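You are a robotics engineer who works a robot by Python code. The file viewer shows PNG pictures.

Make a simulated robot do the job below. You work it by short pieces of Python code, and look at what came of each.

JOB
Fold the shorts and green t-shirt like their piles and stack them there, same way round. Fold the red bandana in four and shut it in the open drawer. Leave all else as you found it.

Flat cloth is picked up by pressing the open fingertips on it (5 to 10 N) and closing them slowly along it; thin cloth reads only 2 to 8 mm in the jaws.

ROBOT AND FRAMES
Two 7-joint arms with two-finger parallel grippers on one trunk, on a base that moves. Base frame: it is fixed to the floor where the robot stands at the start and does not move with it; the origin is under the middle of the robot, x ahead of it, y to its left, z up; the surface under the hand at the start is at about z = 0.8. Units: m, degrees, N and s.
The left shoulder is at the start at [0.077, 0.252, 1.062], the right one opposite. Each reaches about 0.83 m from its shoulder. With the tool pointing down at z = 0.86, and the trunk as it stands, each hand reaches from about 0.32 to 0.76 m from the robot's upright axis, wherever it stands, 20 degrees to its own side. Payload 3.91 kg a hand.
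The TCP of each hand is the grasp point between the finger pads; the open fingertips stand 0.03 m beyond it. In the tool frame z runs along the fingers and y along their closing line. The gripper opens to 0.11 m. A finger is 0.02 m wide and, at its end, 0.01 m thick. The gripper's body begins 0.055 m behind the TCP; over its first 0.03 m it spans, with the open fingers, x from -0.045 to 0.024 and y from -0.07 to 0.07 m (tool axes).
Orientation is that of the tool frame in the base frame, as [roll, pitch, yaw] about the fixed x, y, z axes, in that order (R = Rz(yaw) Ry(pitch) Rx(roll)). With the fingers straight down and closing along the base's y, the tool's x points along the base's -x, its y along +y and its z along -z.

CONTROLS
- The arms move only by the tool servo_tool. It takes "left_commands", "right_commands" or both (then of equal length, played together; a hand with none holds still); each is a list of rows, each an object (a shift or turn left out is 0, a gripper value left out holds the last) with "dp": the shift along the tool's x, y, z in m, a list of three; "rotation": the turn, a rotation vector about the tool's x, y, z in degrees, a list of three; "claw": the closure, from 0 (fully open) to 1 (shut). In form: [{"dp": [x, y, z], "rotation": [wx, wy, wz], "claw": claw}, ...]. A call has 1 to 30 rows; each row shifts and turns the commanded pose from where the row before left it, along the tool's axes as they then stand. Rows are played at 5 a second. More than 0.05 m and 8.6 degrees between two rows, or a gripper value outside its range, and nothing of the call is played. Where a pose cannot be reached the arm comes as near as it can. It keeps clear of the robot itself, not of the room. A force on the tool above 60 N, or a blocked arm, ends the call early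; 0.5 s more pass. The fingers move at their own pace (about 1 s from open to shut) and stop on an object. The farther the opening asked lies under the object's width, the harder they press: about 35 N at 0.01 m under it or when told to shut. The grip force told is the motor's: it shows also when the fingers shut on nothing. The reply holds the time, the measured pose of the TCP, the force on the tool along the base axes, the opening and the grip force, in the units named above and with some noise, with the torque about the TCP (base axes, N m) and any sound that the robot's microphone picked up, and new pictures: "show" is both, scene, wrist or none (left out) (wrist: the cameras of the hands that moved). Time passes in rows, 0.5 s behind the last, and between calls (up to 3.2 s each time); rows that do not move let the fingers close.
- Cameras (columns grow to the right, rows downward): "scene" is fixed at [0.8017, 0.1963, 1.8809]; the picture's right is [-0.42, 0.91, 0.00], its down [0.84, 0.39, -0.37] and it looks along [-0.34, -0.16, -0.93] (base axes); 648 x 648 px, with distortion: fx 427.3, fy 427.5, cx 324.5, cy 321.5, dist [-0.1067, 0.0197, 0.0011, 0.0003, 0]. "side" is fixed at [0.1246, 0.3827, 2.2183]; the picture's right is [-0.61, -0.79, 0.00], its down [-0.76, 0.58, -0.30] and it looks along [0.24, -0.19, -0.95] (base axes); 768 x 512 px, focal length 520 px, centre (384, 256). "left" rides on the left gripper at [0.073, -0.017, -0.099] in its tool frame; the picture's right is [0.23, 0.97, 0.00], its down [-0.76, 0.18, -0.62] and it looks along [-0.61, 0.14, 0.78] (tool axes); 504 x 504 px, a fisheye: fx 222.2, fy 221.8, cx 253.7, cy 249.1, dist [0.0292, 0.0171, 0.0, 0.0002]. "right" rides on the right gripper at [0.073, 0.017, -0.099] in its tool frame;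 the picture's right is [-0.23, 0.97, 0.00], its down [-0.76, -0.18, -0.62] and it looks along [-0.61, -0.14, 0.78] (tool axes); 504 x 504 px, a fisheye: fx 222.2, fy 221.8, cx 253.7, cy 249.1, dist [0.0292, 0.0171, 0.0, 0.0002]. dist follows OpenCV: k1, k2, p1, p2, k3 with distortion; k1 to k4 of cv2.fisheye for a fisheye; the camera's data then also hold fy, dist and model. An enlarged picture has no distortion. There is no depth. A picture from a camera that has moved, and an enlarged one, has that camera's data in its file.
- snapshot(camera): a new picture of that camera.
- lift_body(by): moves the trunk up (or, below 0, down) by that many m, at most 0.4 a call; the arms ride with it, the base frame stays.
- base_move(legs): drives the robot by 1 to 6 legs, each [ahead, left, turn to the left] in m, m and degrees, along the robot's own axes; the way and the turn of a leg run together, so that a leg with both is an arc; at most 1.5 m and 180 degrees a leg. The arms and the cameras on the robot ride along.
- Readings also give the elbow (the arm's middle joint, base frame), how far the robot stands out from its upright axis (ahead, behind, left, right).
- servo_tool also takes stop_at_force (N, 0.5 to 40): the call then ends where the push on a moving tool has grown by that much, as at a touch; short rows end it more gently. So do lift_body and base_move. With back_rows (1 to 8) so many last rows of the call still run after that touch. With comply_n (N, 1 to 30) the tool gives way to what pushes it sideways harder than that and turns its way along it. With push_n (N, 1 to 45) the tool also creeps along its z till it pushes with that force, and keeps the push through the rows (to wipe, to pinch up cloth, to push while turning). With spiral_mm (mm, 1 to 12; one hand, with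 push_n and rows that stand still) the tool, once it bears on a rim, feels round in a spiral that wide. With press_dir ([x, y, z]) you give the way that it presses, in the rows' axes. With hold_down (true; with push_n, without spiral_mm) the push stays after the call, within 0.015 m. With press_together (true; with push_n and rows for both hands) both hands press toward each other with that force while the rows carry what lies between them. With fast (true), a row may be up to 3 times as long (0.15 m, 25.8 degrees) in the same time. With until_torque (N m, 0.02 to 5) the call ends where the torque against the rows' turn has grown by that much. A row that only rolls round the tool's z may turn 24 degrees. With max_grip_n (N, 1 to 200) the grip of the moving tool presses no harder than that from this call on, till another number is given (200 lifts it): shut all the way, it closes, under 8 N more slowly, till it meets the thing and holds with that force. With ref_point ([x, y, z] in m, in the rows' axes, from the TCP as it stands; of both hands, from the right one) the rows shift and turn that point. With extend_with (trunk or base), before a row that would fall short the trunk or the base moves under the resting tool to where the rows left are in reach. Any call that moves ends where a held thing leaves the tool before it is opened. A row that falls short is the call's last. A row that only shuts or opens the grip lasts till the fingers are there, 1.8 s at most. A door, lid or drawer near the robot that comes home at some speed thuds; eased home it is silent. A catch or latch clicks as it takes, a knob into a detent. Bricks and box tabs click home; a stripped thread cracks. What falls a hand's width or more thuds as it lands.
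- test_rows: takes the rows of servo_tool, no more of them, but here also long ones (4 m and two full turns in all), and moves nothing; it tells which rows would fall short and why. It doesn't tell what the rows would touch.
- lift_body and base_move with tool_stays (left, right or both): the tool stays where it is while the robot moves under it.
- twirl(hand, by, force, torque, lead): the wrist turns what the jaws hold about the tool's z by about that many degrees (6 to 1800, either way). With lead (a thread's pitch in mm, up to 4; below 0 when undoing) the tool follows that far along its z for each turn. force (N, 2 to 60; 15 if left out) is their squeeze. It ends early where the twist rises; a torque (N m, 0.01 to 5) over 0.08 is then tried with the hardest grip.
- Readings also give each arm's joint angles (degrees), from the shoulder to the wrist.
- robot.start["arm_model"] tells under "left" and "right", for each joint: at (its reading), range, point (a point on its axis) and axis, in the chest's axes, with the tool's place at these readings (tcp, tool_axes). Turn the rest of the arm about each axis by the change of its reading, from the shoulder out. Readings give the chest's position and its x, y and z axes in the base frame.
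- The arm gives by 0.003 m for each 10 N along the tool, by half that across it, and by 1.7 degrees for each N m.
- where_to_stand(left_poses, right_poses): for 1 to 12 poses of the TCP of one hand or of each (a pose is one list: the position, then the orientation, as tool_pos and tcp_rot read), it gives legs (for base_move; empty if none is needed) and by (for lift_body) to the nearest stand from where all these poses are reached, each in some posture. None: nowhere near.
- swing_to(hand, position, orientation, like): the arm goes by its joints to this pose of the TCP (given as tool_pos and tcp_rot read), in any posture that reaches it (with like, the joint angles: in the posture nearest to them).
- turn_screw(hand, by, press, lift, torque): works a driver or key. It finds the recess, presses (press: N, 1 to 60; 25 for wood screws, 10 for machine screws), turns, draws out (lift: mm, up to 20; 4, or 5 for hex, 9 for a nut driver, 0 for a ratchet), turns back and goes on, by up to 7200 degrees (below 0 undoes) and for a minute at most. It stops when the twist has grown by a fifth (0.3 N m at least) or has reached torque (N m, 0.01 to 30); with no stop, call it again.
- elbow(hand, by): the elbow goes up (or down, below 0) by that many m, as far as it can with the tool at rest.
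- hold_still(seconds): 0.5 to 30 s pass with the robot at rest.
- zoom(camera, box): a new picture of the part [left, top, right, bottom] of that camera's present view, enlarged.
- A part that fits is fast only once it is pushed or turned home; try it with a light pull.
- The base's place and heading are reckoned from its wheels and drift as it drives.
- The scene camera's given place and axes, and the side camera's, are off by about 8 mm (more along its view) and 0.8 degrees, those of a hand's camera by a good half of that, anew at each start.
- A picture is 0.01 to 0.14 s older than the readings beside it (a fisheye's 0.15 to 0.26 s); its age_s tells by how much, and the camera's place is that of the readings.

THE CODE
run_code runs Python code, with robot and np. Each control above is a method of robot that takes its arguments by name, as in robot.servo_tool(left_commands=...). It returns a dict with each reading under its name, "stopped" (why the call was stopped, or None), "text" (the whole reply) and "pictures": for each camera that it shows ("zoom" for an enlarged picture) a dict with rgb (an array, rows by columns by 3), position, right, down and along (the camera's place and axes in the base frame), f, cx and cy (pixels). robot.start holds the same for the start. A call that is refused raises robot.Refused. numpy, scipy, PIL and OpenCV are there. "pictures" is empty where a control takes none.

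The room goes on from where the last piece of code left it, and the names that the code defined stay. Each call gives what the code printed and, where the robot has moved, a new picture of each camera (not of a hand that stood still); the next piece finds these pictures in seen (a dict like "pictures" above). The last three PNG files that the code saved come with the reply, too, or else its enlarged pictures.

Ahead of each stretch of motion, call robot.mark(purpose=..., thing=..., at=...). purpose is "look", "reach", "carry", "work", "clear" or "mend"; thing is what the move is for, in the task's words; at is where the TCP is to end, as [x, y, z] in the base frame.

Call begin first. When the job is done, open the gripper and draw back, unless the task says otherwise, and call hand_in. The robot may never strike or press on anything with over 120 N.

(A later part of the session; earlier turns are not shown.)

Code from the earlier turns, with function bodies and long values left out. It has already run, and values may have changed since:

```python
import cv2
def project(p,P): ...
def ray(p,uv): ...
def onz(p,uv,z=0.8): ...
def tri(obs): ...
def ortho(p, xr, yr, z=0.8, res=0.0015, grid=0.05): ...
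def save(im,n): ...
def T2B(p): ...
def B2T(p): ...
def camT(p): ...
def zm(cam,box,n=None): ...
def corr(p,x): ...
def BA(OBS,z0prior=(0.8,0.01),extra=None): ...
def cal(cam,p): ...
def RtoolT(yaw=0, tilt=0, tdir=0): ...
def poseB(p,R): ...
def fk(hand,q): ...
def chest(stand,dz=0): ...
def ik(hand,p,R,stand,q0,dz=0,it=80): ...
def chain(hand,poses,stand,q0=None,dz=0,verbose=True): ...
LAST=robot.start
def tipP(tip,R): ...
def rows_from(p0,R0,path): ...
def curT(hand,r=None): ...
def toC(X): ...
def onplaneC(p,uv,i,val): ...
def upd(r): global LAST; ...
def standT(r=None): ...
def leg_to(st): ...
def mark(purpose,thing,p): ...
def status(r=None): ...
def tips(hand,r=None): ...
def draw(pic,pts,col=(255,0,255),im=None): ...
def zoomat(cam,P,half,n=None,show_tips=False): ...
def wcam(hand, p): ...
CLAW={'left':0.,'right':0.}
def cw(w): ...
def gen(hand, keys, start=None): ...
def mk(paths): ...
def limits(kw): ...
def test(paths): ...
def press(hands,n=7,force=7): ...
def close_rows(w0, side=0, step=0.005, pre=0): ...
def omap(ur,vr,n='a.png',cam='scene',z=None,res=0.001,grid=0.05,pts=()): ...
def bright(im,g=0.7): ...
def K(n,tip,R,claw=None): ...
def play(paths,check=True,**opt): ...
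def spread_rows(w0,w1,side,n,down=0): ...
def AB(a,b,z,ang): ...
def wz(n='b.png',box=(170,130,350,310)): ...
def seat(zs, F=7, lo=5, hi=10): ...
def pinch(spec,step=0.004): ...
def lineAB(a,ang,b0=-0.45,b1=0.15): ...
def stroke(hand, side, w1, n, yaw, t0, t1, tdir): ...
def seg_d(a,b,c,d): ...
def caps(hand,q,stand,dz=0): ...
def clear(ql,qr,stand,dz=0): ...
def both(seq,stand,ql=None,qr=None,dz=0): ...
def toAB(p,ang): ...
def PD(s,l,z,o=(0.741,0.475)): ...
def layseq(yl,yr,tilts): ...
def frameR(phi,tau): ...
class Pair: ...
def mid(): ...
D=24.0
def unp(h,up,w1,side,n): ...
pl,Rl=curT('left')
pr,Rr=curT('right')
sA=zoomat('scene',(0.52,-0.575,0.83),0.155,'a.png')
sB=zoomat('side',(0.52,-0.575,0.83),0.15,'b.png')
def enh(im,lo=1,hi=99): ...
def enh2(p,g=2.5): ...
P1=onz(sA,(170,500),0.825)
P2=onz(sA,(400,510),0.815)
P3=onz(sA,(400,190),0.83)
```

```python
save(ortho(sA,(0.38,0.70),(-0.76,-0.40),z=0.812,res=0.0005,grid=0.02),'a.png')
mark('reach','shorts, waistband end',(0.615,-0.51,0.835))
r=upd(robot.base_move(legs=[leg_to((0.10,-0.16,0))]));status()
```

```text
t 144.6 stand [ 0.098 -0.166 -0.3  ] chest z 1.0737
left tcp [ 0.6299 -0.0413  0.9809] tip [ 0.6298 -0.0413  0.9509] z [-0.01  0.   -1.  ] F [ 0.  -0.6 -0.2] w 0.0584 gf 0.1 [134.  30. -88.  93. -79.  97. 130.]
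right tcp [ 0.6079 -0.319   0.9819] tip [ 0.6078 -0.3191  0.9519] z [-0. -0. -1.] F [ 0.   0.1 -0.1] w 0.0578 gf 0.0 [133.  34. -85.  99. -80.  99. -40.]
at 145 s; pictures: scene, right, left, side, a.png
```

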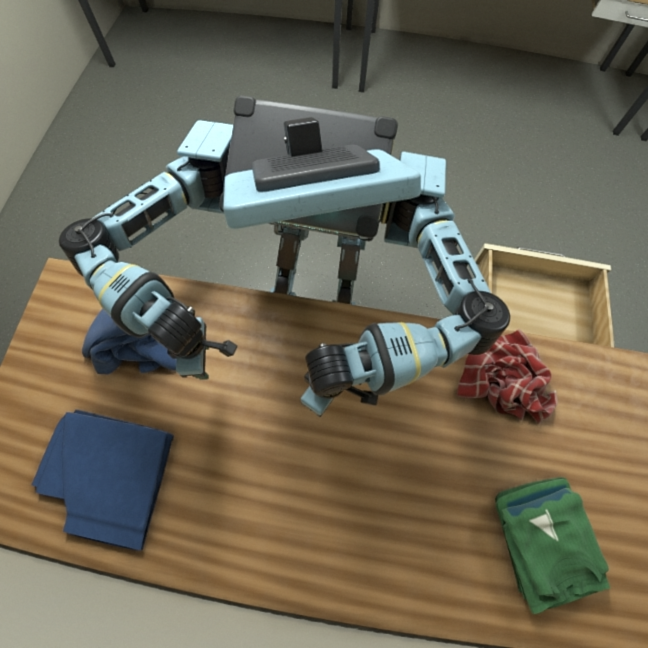

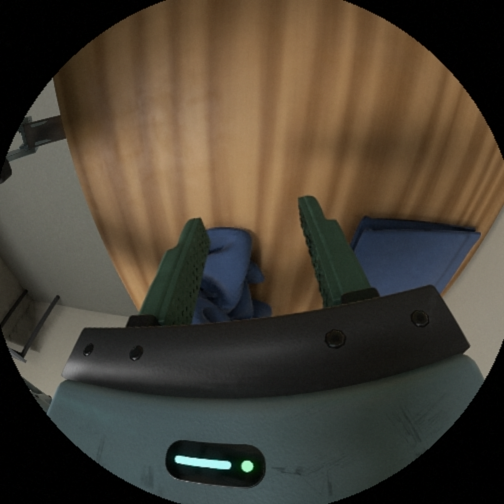

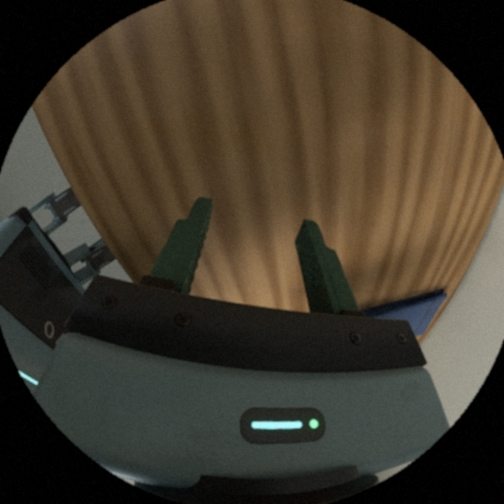

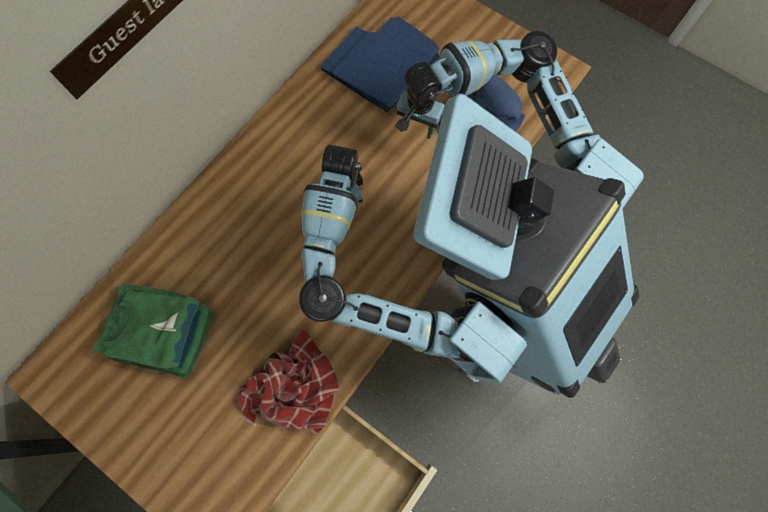

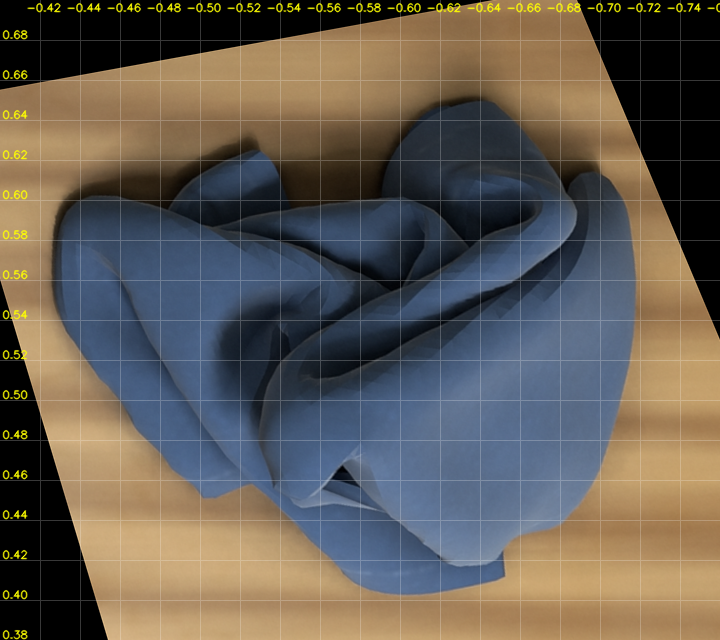

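```python
Rg=RtoolT(-153,25,207)
paths={'right':gen('right',[K(8,(0.68,-0.42,0.93),RtoolT(-115,12,207),cw(0.045)),K(16,(0.655,-0.497,0.865),Rg,cw(0.04))])}
play(paths);status()
w1=wcam('right',zm('right',[120,40,400,300]));save(draw(w1,[(0.6263,-0.528,0.814)],im=bright(w1['rgb'],0.7)),'a.png')
```

```text
t 148.1 stand [ 0.097 -0.166 -0.3  ] chest z 1.0752
left tcp [ 0.63   -0.0413  0.9808] tip [ 0.6299 -0.0413  0.9508] z [-0.01  0.   -1.  ] F [-0.2 -0.4  0.4] w 0.0584 gf 0.0 [134.  30. -88.  93. -79.  97. 130.]
right tcp [ 0.6667 -0.492   0.8918] tip [ 0.6553 -0.4976  0.8646] z [-0.38 -0.19 -0.91] F [ 0.3  0.3 -0.2] w 0.0418 gf 0.1 [ 133.   34. -111.   67.  -74.  105.    4.]
at 148 s; pictures: scene, right, side, a.png
```

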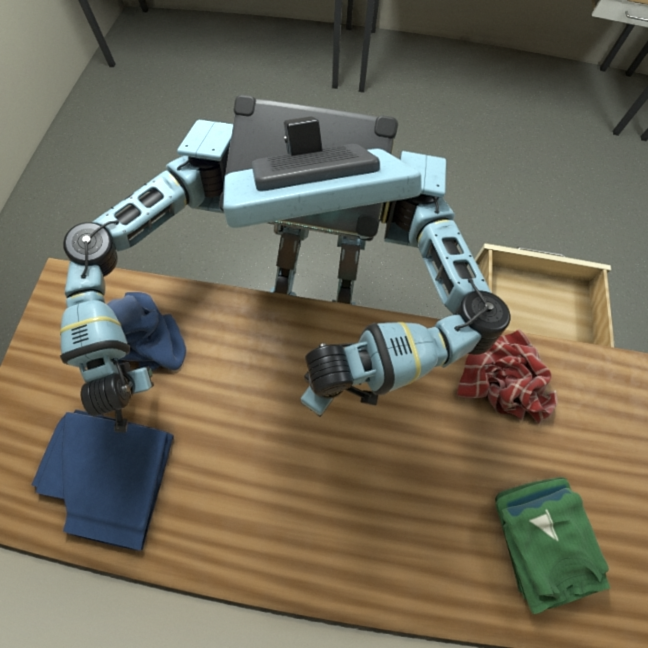

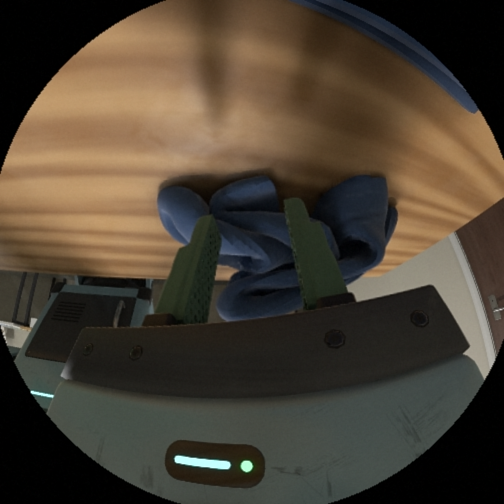

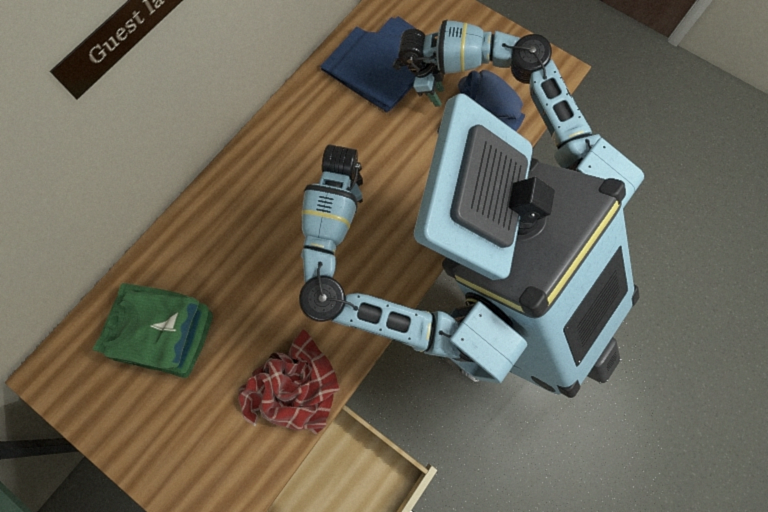

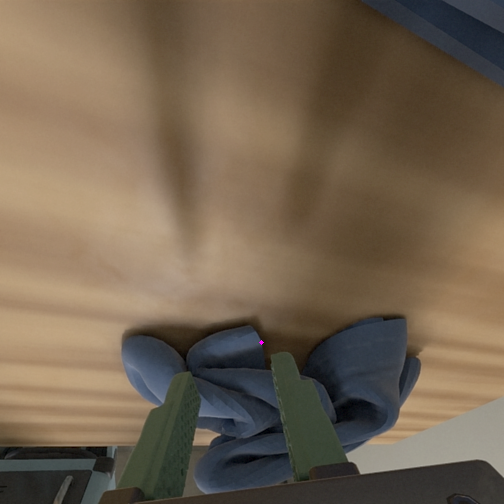

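```python
w2=wcam('right',zm('right',[200,150,300,250]));w3=wcam('right',zm('right',[295,160,410,275]))
save(np.hstack([cv2.rotate(bright(w['rgb'],0.6),cv2.ROTATE_180) for w in (w3,w2)]),'a.png')
```

```text
at 148 s; pictures: a.png
```

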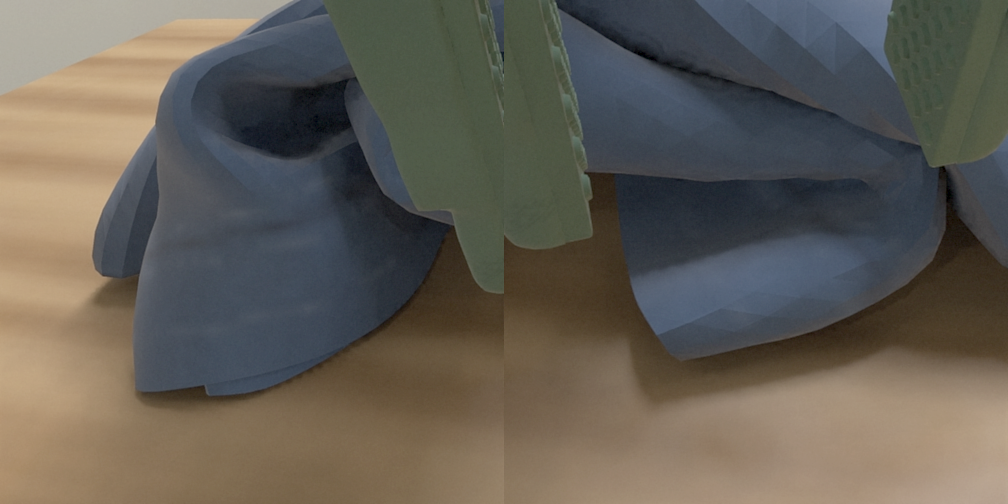

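```python
for px,z in(((504-178,504-358),0.808),((504-157,504-333),0.816),((504-128,504-280),0.816),((504-425,504-250),0.818)):
    print(onz(w2,px,z))
print(onz(sA,(360,544),0.812),onz(sA,(351,500),0.816),onz(sA,(465,505),0.816))
```

```text
[ 0.6353 -0.5162  0.808 ]
[ 0.6377 -0.5185  0.816 ]
[ 0.6255 -0.5285  0.816 ]
[ 0.6106 -0.4739  0.818 ]
[ 0.6258 -0.5293  0.812 ] [ 0.6055 -0.5396  0.816 ] [ 0.5977 -0.4825  0.816 ]
at 148 s; pictures: none, as the robot has not moved
```

```python
tp=np.array([0.610,-0.505,0.812])
play({'right':gen('right',[K(3,tp+[0.018,0.007,0.028],Rg),K(7,tp,Rg,cw(0.044))])});status()
def zw(hand,n='a.png',box=(170,130,350,310),g=0.65,rot=False):
    w=wcam(hand,zm(hand,box));im=bright(w['rgb'],g);save(cv2.rotate(im,cv2.ROTATE_180) if rot else im,n);return w
zw('right',rot=True)
```

```text
t 150.0 stand [ 0.097 -0.166 -0.3  ] chest z 1.0752
left tcp [ 0.6301 -0.0412  0.9808] tip [ 0.6299 -0.0412  0.9508] z [-0.01  0.   -1.  ] F [-0.1 -0.3  0.4] w 0.0584 gf 0.0 [134.  30. -88.  93. -79.  97. 130.]
right tcp [ 0.6206 -0.4982  0.8397] tip [ 0.6094 -0.504   0.8125] z [-0.37 -0.19 -0.91] F [1.  0.2 0.6] w 0.0418 gf 0.2 [ 130.   42. -112.   82.  -77.   99.   11.]
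at 150 s; pictures: scene, right, side, a.png
```

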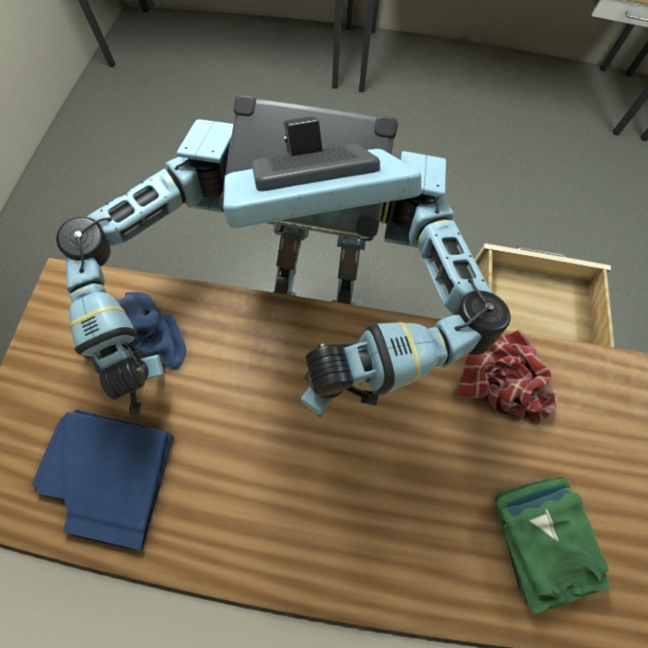

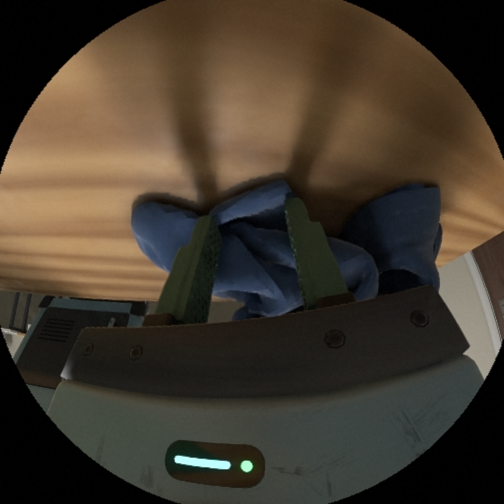

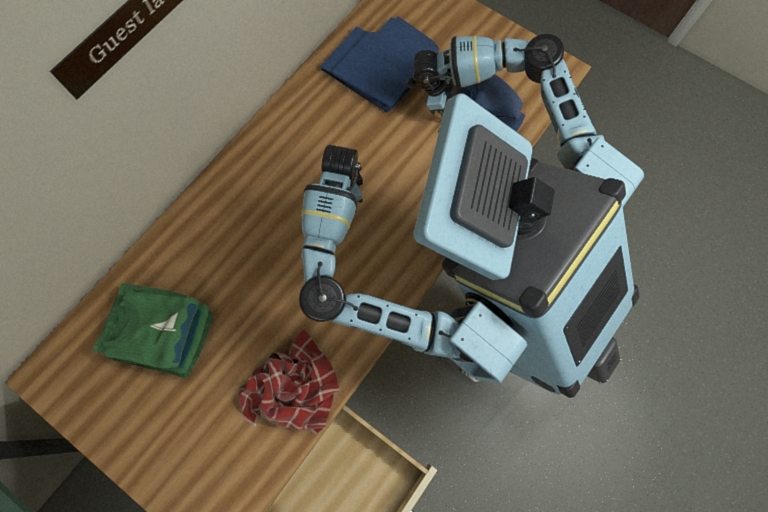

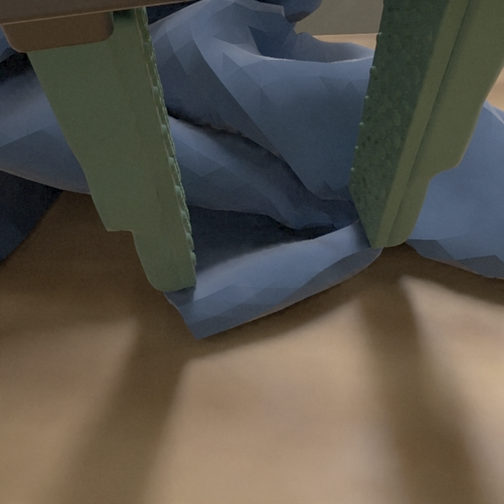

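```python
r=upd(robot.servo_tool(right_commands=[{'dp':[-0.001,0,0.003]}]));
seat({'right':0.8075},F=5,lo=5,hi=11);pinch({'right':0},0.006);status();zw('right',rot=True)
```

```text
F {'right': 3.0}
F {'right': 3.1}
F {'right': 3.5}
F {'right': 5.4}
t 161.6 stand [ 0.097 -0.166 -0.3  ] chest z 1.0751
left tcp [ 0.6297 -0.041   0.981 ] tip [ 0.6296 -0.041   0.951 ] z [-0. -0. -1.] F [ 0.  -0.3  0.3] w 0.0584 gf 0.0 [134.  30. -88.  93. -79.  97. 130.]
right tcp [ 0.6197 -0.4992  0.833 ] tip [ 0.6083 -0.5049  0.8058] z [-0.38 -0.19 -0.91] F [-0.   1.   6.3] w 0.0086 gf 6.3 [ 129.   42. -112.   82.  -77.   99.   11.]
at 162 s; pictures: scene, right, side, a.png
```

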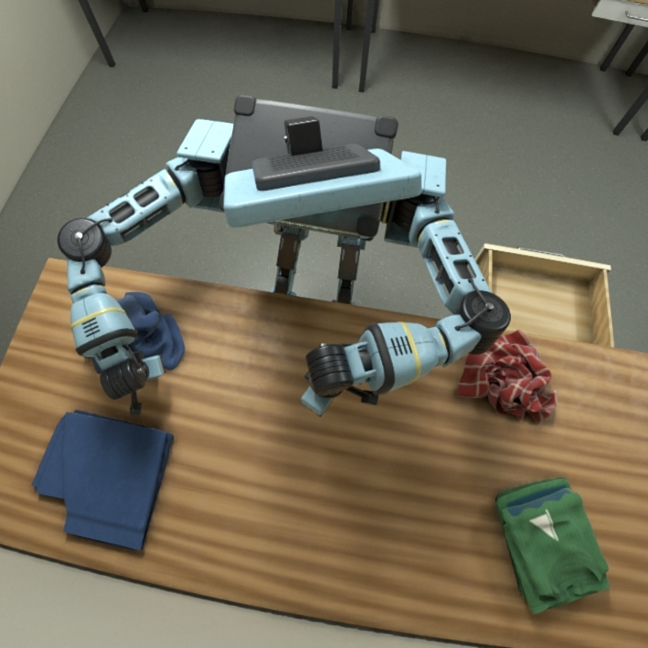

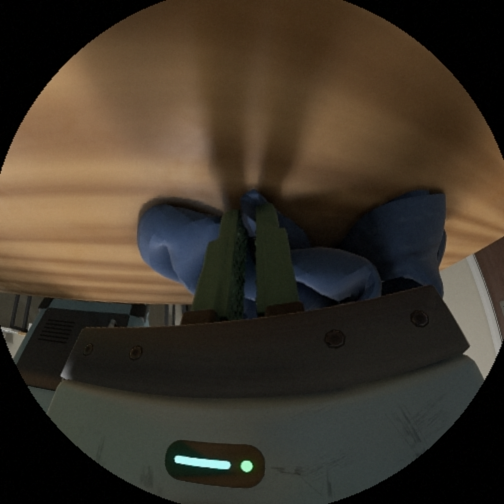

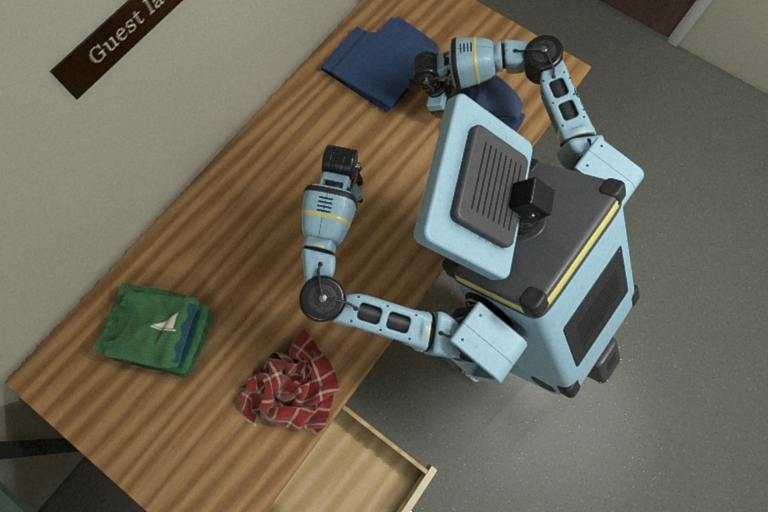

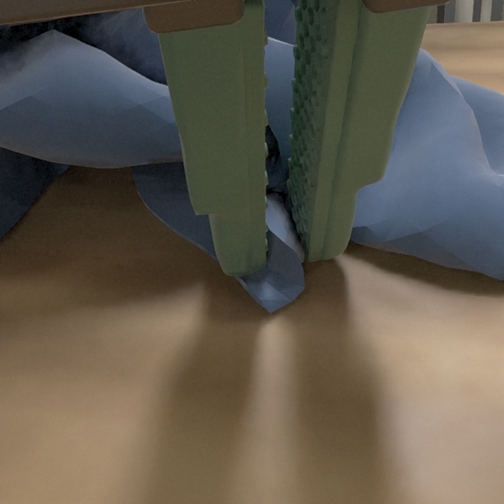

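```python
mark('work','shorts, lift by the waistband to shake out',(0.66,-0.30,1.33))
paths={'right':gen('right',[K(3,(0.615,-0.50,0.84),Rg),K(12,(0.625,-0.44,1.05),RtoolT(-185,0,0)),K(25,(0.68,-0.31,1.33),RtoolT(-245,45,10))])}
print(limits(mk(paths)));play(paths);status()
hA=zoomat('scene',(0.66,-0.31,1.08),0.24,'a.png');hB=zoomat('side',(0.66,-0.31,1.08),0.24,'b.png')
```

```text
{'right_commands': (25, np.float64(0.029), np.float64(7.1))}
t 167.2 stand [ 0.097 -0.166 -0.3  ] chest z 1.0736
left tcp [ 0.6303 -0.0414  0.9807] tip [ 0.6302 -0.0414  0.9507] z [-0.01  0.   -1.  ] F [ 0.2 -0.1  0.1] w 0.0584 gf 0.0 [134.  30. -88.  93. -79.  97. 130.]
right tcp [ 0.6554 -0.312   1.348 ] tip [ 0.6763 -0.3083  1.3268] z [ 0.7   0.12 -0.71] F [ 0.5  0.5 -2. ] w 0.0043 gf 31.5 [164.  25. -76.  72. -92.  97. 115.]
at 167 s; pictures: scene, right, side, a.png, b.png
```

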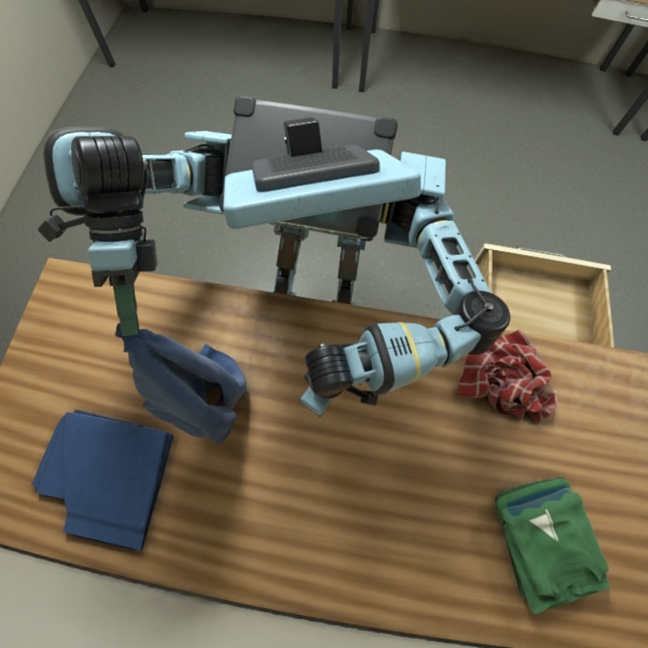

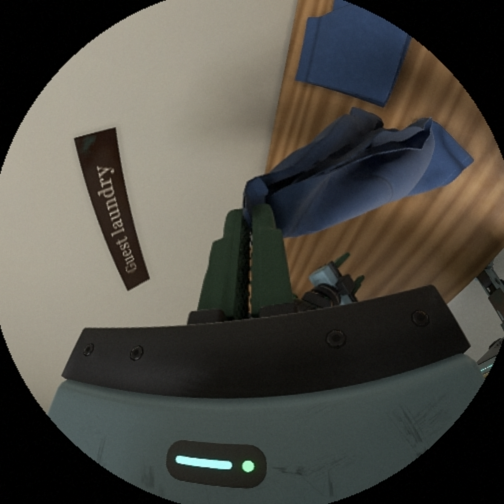

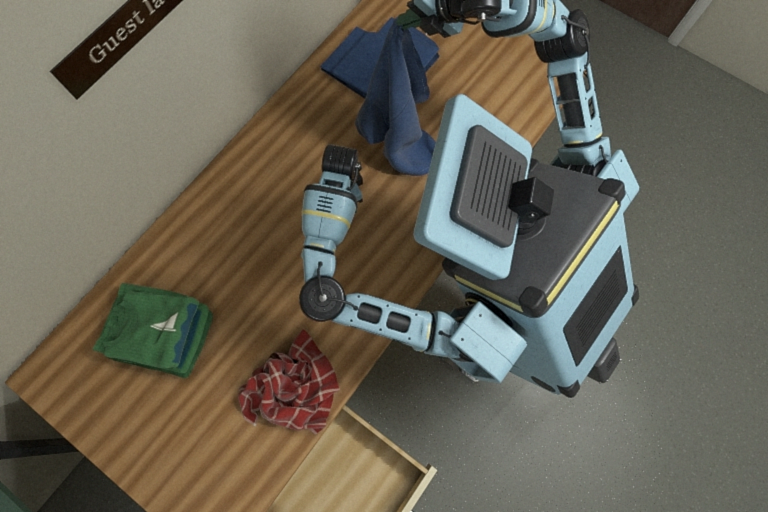

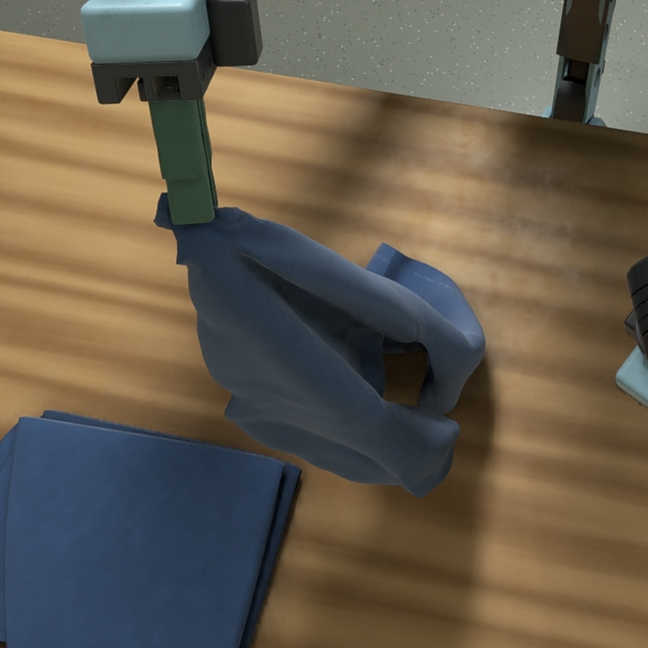

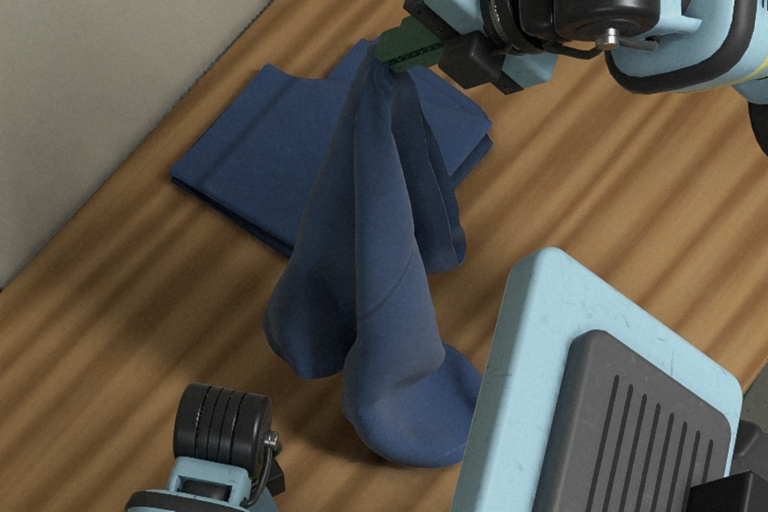

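```python
w1=wcam('right',zm('right',[225,70,485,260]));save(bright(w1['rgb'],0.65),'a.png')
hB2=cal('side',zm('side',[350,10,470,120]));save(np.hstack([bright(hB2['rgb'],0.7)[:,130:600],enh2(hB2)[:,130:600]]),'b.png')
hA2=cal('scene',zm('scene',[105,315,195,405]));save(np.hstack([bright(hA2['rgb'],0.7),enh2(hA2)]),'c.png')
```

```text
at 171 s; pictures: a.png, b.png, c.png
```

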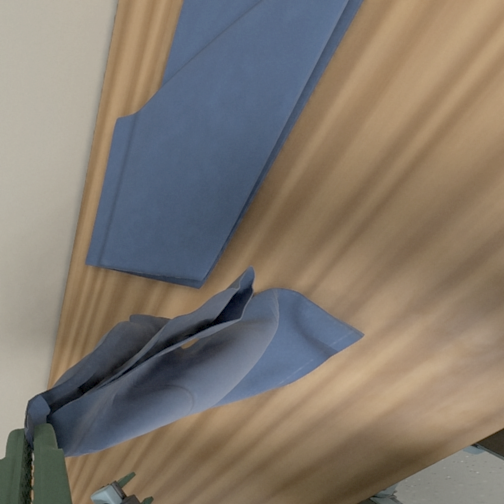

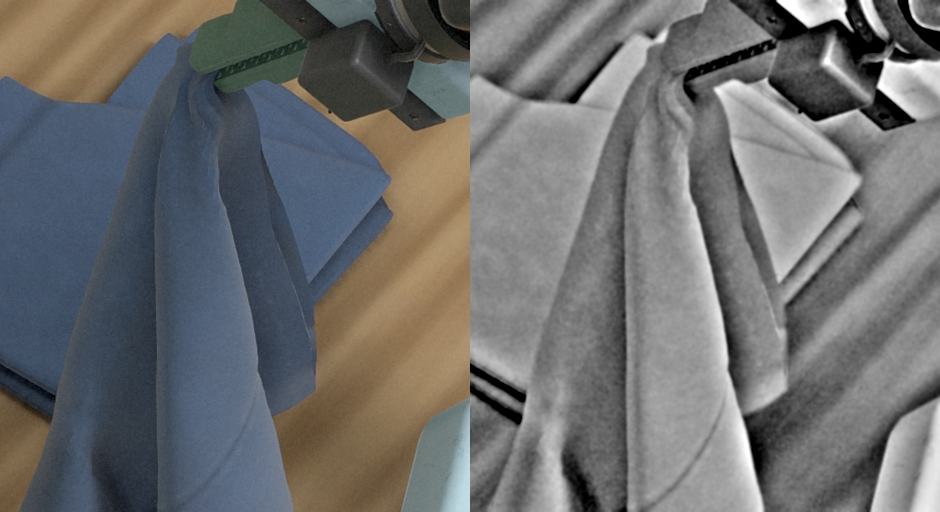

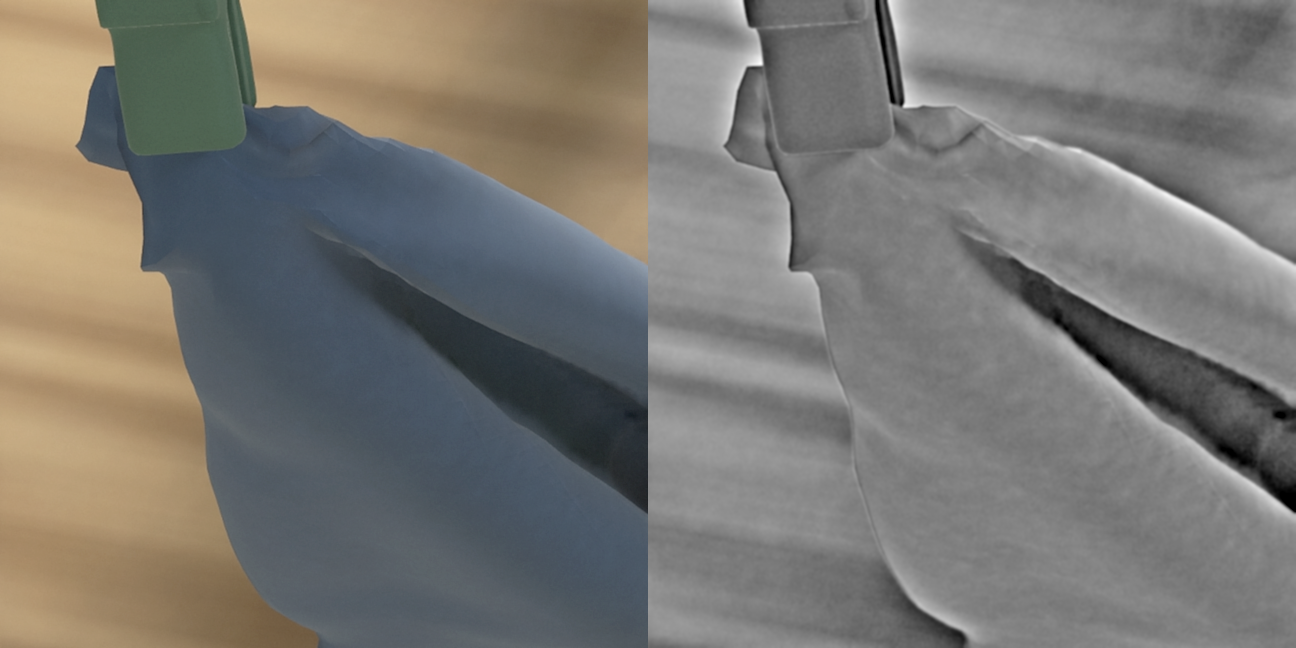

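```python
w2=wcam('right',zm('right',[370,95,450,175]));hB3=cal('side',zm('side',[400,60,460,110]))
save(np.hstack([bright(w2['rgb'],0.6),cv2.resize(bright(hB3['rgb'],0.6),(756,504))]),'a.png')
for a,b in [((250,267),(464,264)),((240,316),(464,240))]:
    print(tri([(w1,a),(hB,b)]))
print('hem c',tri([(w1,(364,335)),(hA,(384,243))]))
```

```text
(array([ 0.6635, -0.4211,  0.9536]), [np.float64(0.026523068922904635), np.float64(0.026523068922904548)])
(array([ 0.6342, -0.3783,  1.061 ]), [np.float64(0.017465213026987326), np.float64(0.017465213026987423)])
hem c (array([ 0.5273, -0.3756,  0.8367]), [np.float64(0.0037389236896805613), np.float64(0.003738923689680696)])
at 173 s; pictures: a.png
```

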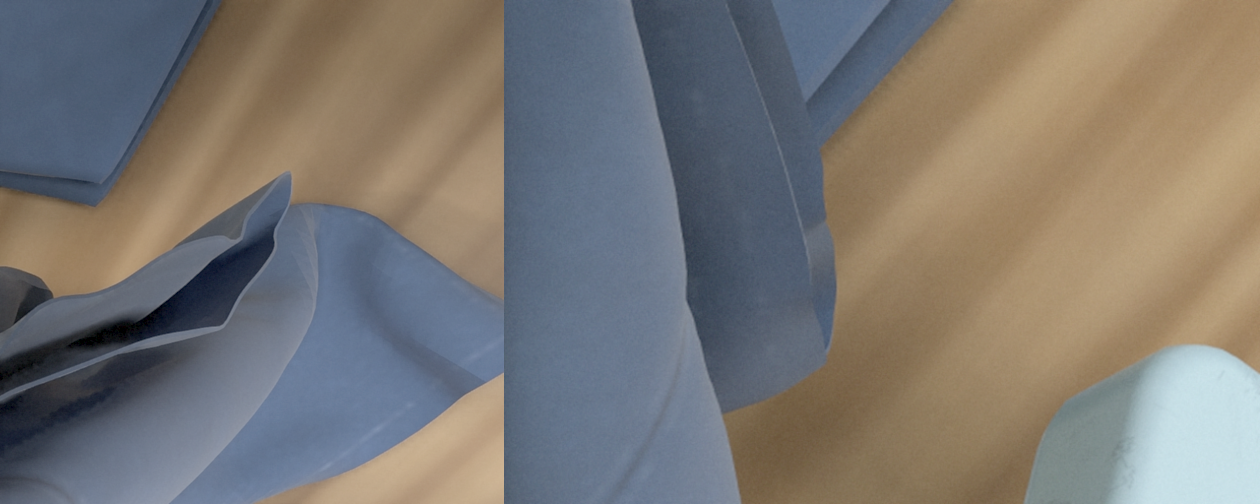

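```python
print(tri([(w2,(290,172)),(hB3,(329,356))]))
w1=wcam('right',zm('right',[225,70,485,260]));hB=zoomat('side',(0.66,-0.31,1.08),0.24);hA=zoomat('scene',(0.66,-0.31,1.08),0.24)
X=tri([(w2,(290,172)),(hB3,(329,356))])[0]
save(draw(hA,[X]),'a.png');save(draw(hB,[X]),'b.png');save(draw(w1,[X],im=bright(w1['rgb'])),'c.png')
```

```text
(array([ 0.6533, -0.411 ,  0.9858]), [np.float64(0.007149570684590572), np.float64(0.007149570684590668)])
at 173 s; pictures: a.png, b.png, c.png
```

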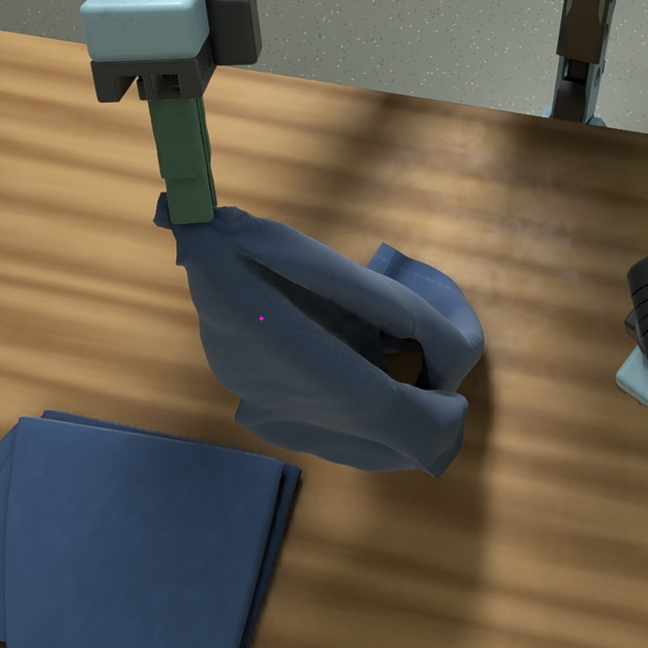

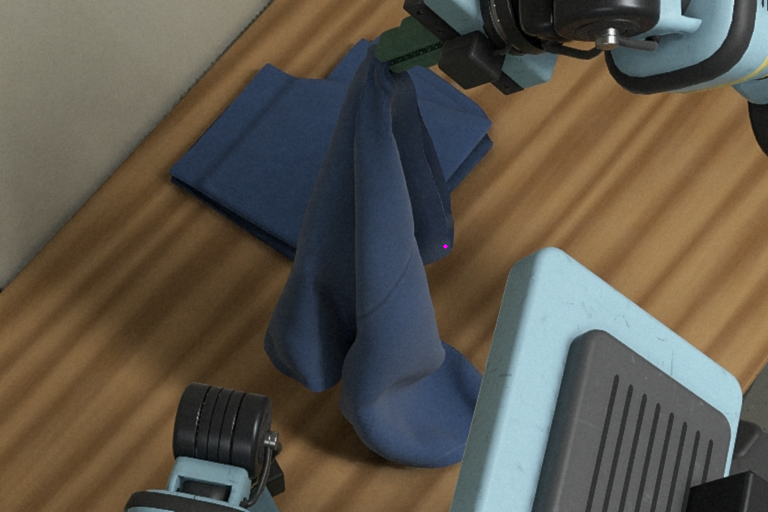

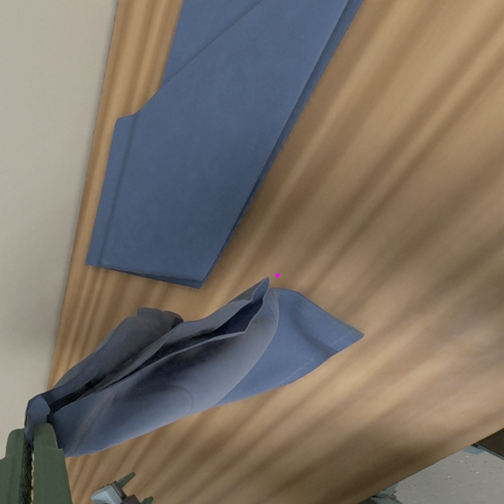

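```python
mark('reach','shorts, other waist corner',(0.68,-0.2,1.0))
paths={'right':gen('right',[K(13,(0.675,-0.31,1.355),RtoolT(-158,45,10)),K(26,(0.675,-0.31,1.36),RtoolT(-72,45,10))]),
       'left':gen('left',[K(13,(0.65,0.0,0.98),RtoolT(-190,25,-90),cw(0.07)),K(26,(0.67,-0.04,1.02),RtoolT(-270,72,-90),cw(0.08))])}
print(limits(mk(paths)));play(paths);upd(robot.hold_still(seconds=1.0));status()
hA=zoomat('scene',(0.66,-0.28,1.08),0.24,'a.png');hB=zoomat('side',(0.66,-0.28,1.08),0.24,'b.png')
```

```text
{'right_commands': (26, np.float64(0.003), np.float64(8.4)), 'left_commands': (26, np.float64(0.006), np.float64(8.8))}
Traceback (most recent call last):
  File "code71", line 5, in <module>
    print(limits(mk(paths)));play(paths);upd(robot.hold_still(seconds=1.0));status()
                             ~~~~^^^^^^^
  File "code28", line 12, in play
    r=upd(robot.servo_tool(**kw,**opt))
          ~~~~~~~~~~~~~~~~^^^^^^^^^^^^
Refused: row 17 steps farther than a row can; nothing moved
at 173 s; pictures: scene, side
```

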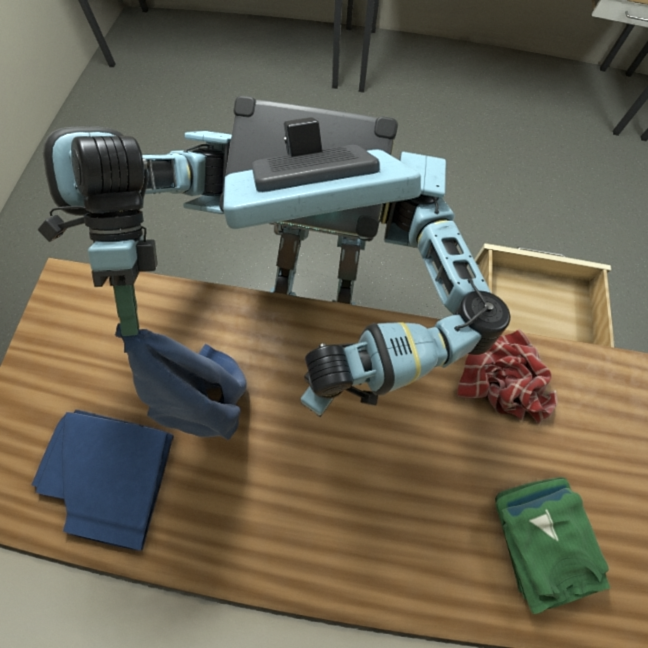

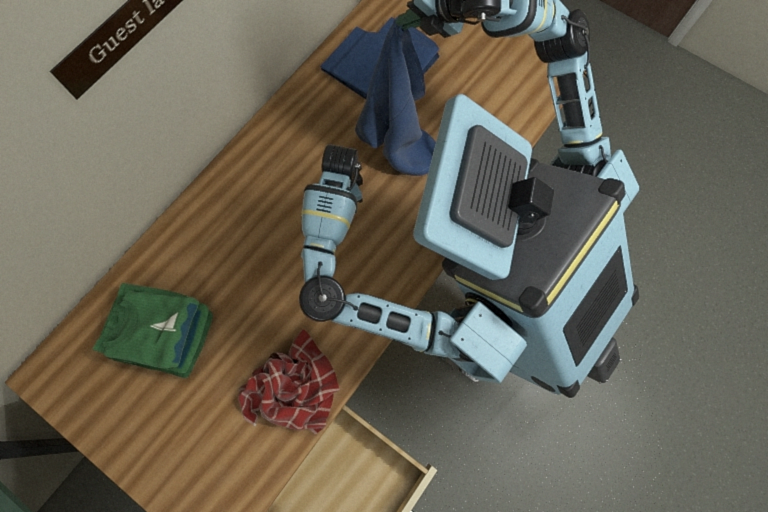

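```python
paths={'right':gen('right',[K(14,(0.675,-0.31,1.355),RtoolT(-158,45,10)),K(29,(0.675,-0.31,1.36),RtoolT(-72,45,10))]),
       'left':gen('left',[K(14,(0.65,0.0,0.98),RtoolT(-190,25,-90),cw(0.07)),K(29,(0.67,-0.04,1.02),RtoolT(-270,72,-90),cw(0.08))])}
print(limits(mk(paths)));play(paths);status()
```

```text
{'right_commands': (29, np.float64(0.003), np.float64(7.6)), 'left_commands': (29, np.float64(0.006), np.float64(7.6))}
t 178.8 stand [ 0.097 -0.166 -0.3  ] chest z 1.074
left tcp [ 0.6702 -0.0119  1.0292] tip [ 0.6702 -0.0405  1.0201] z [-0.   -0.95 -0.3 ] F [ 0.2 -0.4  0.1] w 0.0794 gf 0.0 [ 97.  44. -46.  87. -52.  70. -56.]
right tcp [ 0.6534 -0.3141  1.3814] tip [ 0.6743 -0.3104  1.3602] z [ 0.7   0.12 -0.71] F [ 0.4  0.4 -2. ] w 0.004 gf 30.7 [167.  21. -75.  64. -92.  99. -62.]
at 179 s; pictures: scene, right, left, side
```

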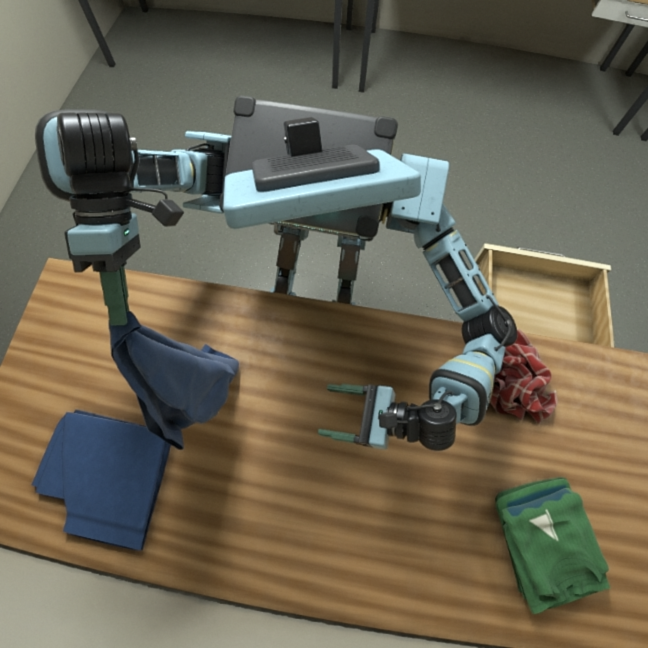

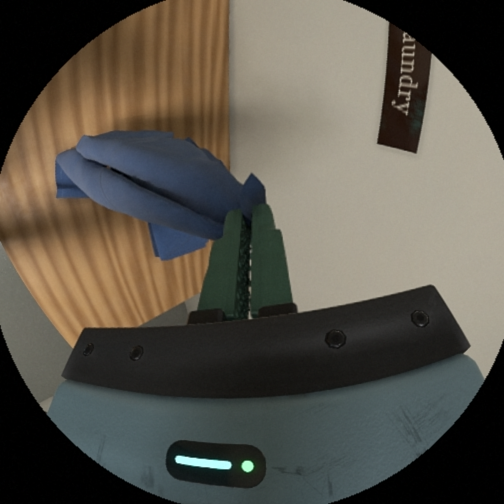

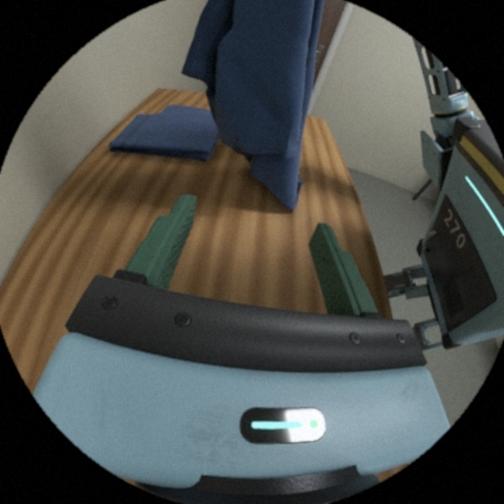

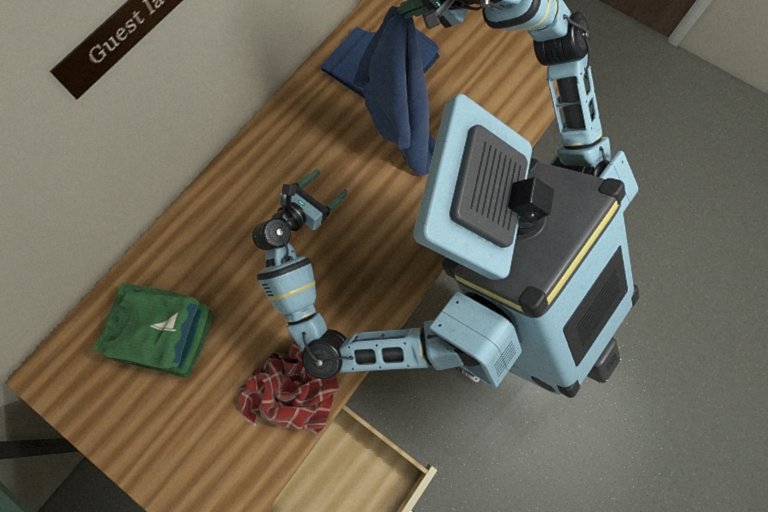

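```python
print(B2T(LAST['left_elbow']))
hA=zoomat('scene',(0.68,-0.30,1.08),0.18,'a.png');hB=zoomat('side',(0.68,-0.30,1.08),0.2,'b.png')
wl=wcam('left',zm('left',[160,0,360,220]));save(bright(wl['rgb'],0.6),'c.png')
```

```text
[0.4144 0.2971 0.973 ]
at 180 s; pictures: a.png, b.png, c.png
```

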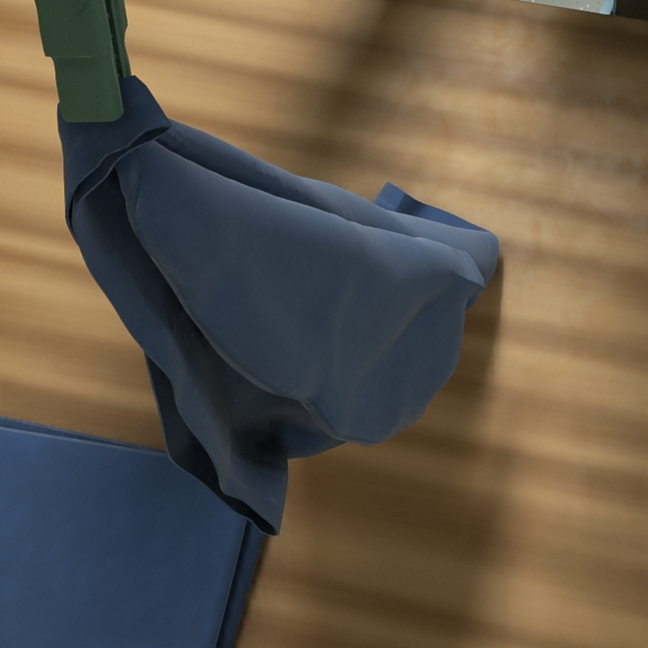

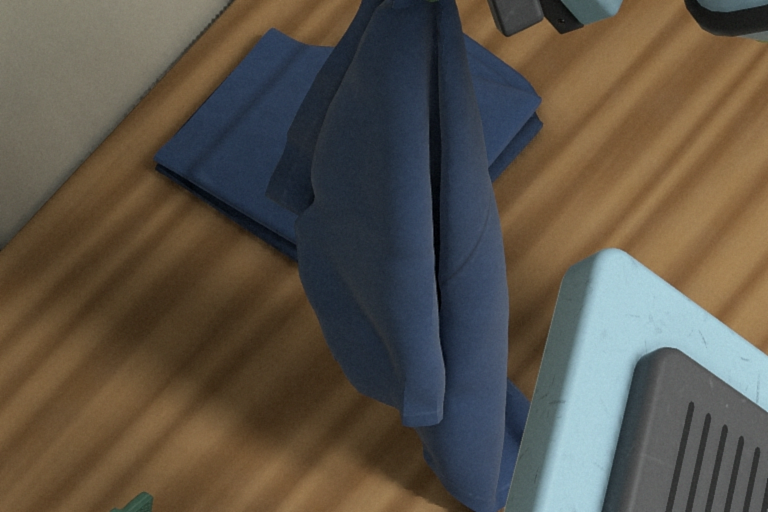

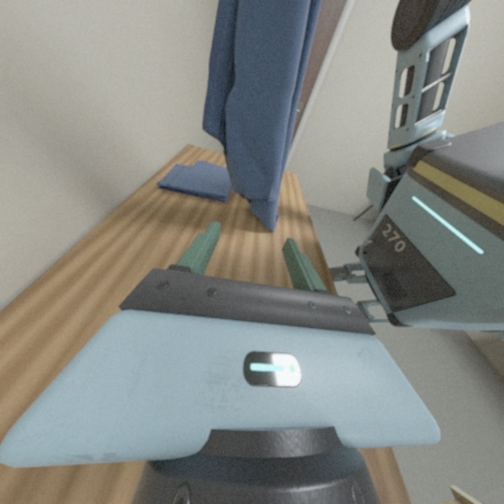

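```python
print(tri([(hA,(277,534)),(hB,(266,196)),(wl,(203,127))]))
print(tri([(hA,(288,459)),(hB,(300,214)),(wl,(223,142))]))
st=standT()
chain('right',[tipP((0.68,-0.30,1.40),RtoolT(-30,50,50)),tipP((0.68,-0.29,1.42),RtoolT(15,55,95)),tipP((0.70,-0.33,1.38),RtoolT(50,45,60)),tipP((0.75,-0.33,1.36),RtoolT(70,55,20)),tipP((0.85,-0.25,1.3),RtoolT(70,70,0)),tipP((0.85,-0.25,1.3),RtoolT(90,70,0)),tipP((0.65,-0.25,1.05),RtoolT(75,35,0)),tipP((0.47,-0.25,0.82),RtoolT(70,0,0)),tipP((0.47,-0.25,0.82),RtoolT(90,0,0))],st)
```

```text
(array([ 0.8037, -0.3076,  1.044 ]), [np.float64(0.00169027138549764), np.float64(0.0010302938535360117), np.float64(0.0010788736272912276)])
(array([ 0.7658, -0.3171,  1.0309]), [np.float64(0.006753069792341431), np.float64(0.011444348237626096), np.float64(0.006875187483122133)])
right [ 0.67 -0.32  1.42] err 0.000 0.0 [ 164.   18.  -62.   39.  -77.   97. -110.] elb [ 0.41 -0.5   1.29]
right [ 0.68 -0.31  1.44] err 0.051 6.9 [ 163.    8.  -50.    9.  -63.  112. -152.] elb [ 0.41 -0.44  1.29]
right [ 0.69 -0.35  1.4 ] err 0.056 10.3 [ 145.   18.  -29.   60.  -98.  111. -169.] elb [ 0.46 -0.51  1.21]
right [ 0.73 -0.34  1.38] err 0.070 18.6 [ 167.   34.  -91.   91. -102.   68. -169.] elb [ 0.38 -0.58  1.27]
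right [ 0.82 -0.25  1.31] err 0.031 8.7 [ 167.   13. -115.   72. -117.   54. -169.] elb [ 0.42 -0.47  1.29]
right [ 0.82 -0.25  1.31] err 0.056 16.4 [ 167.   12. -122.   78. -130.   49. -169.] elb [ 0.42 -0.47  1.28]
right [ 0.63 -0.25  1.07] err 0.008 2.0 [ 166.   24. -111.  110.  -90.   71. -169.] elb [ 0.41 -0.53  1.27]
right [ 0.47 -0.25  0.85] err 0.000 0.0 [ 146.   23. -118.  127.  -82.   63. -154.] elb [ 0.47 -0.53  1.18]
right [ 0.47 -0.25  0.85] err 0.008 1.8 [ 133.   27. -105.  128.  -90.   77. -169.] elb [ 0.48 -0.55  1.11]
at 180 s; pictures: none, as the robot has not moved
```

```python
paths={'right':gen('right',[K(8,(0.675,-0.30,1.395),RtoolT(-35,47,42)),K(16,(0.665,-0.295,1.40),RtoolT(3,48,72))]),
       'left':gen('left',[K(16,(0.71,-0.04,1.085),RtoolT(-275,72,-95))])}
play(paths);status()
```

```text
{'right_commands': (16, np.float64(0.006), np.float64(5.7)), 'left_commands': (16, np.float64(0.007), np.float64(0.4))} right hand would fall short: row 14 (row 14: joint 1 at its end (1 is at the shoulder); short by 0.002 m and 4.0 degrees; the last pose is in reach with the trunk moved by 0.15 m; with extend_with the robot looks for a place from which the rows are in reach)
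Traceback (most recent call last):
  File "code75", line 4, in <module>
    play(paths);status()
    ~~~~^^^^^^^
  File "code28", line 11, in play
    print(limits(kw),t);raise RuntimeError('would fall short')
                        ^^^^^^^^^^^^^^^^^^^^^^^^^^^^^^^^^^^^^^
RuntimeError: would fall short
at 180 s; pictures: scene, side
```

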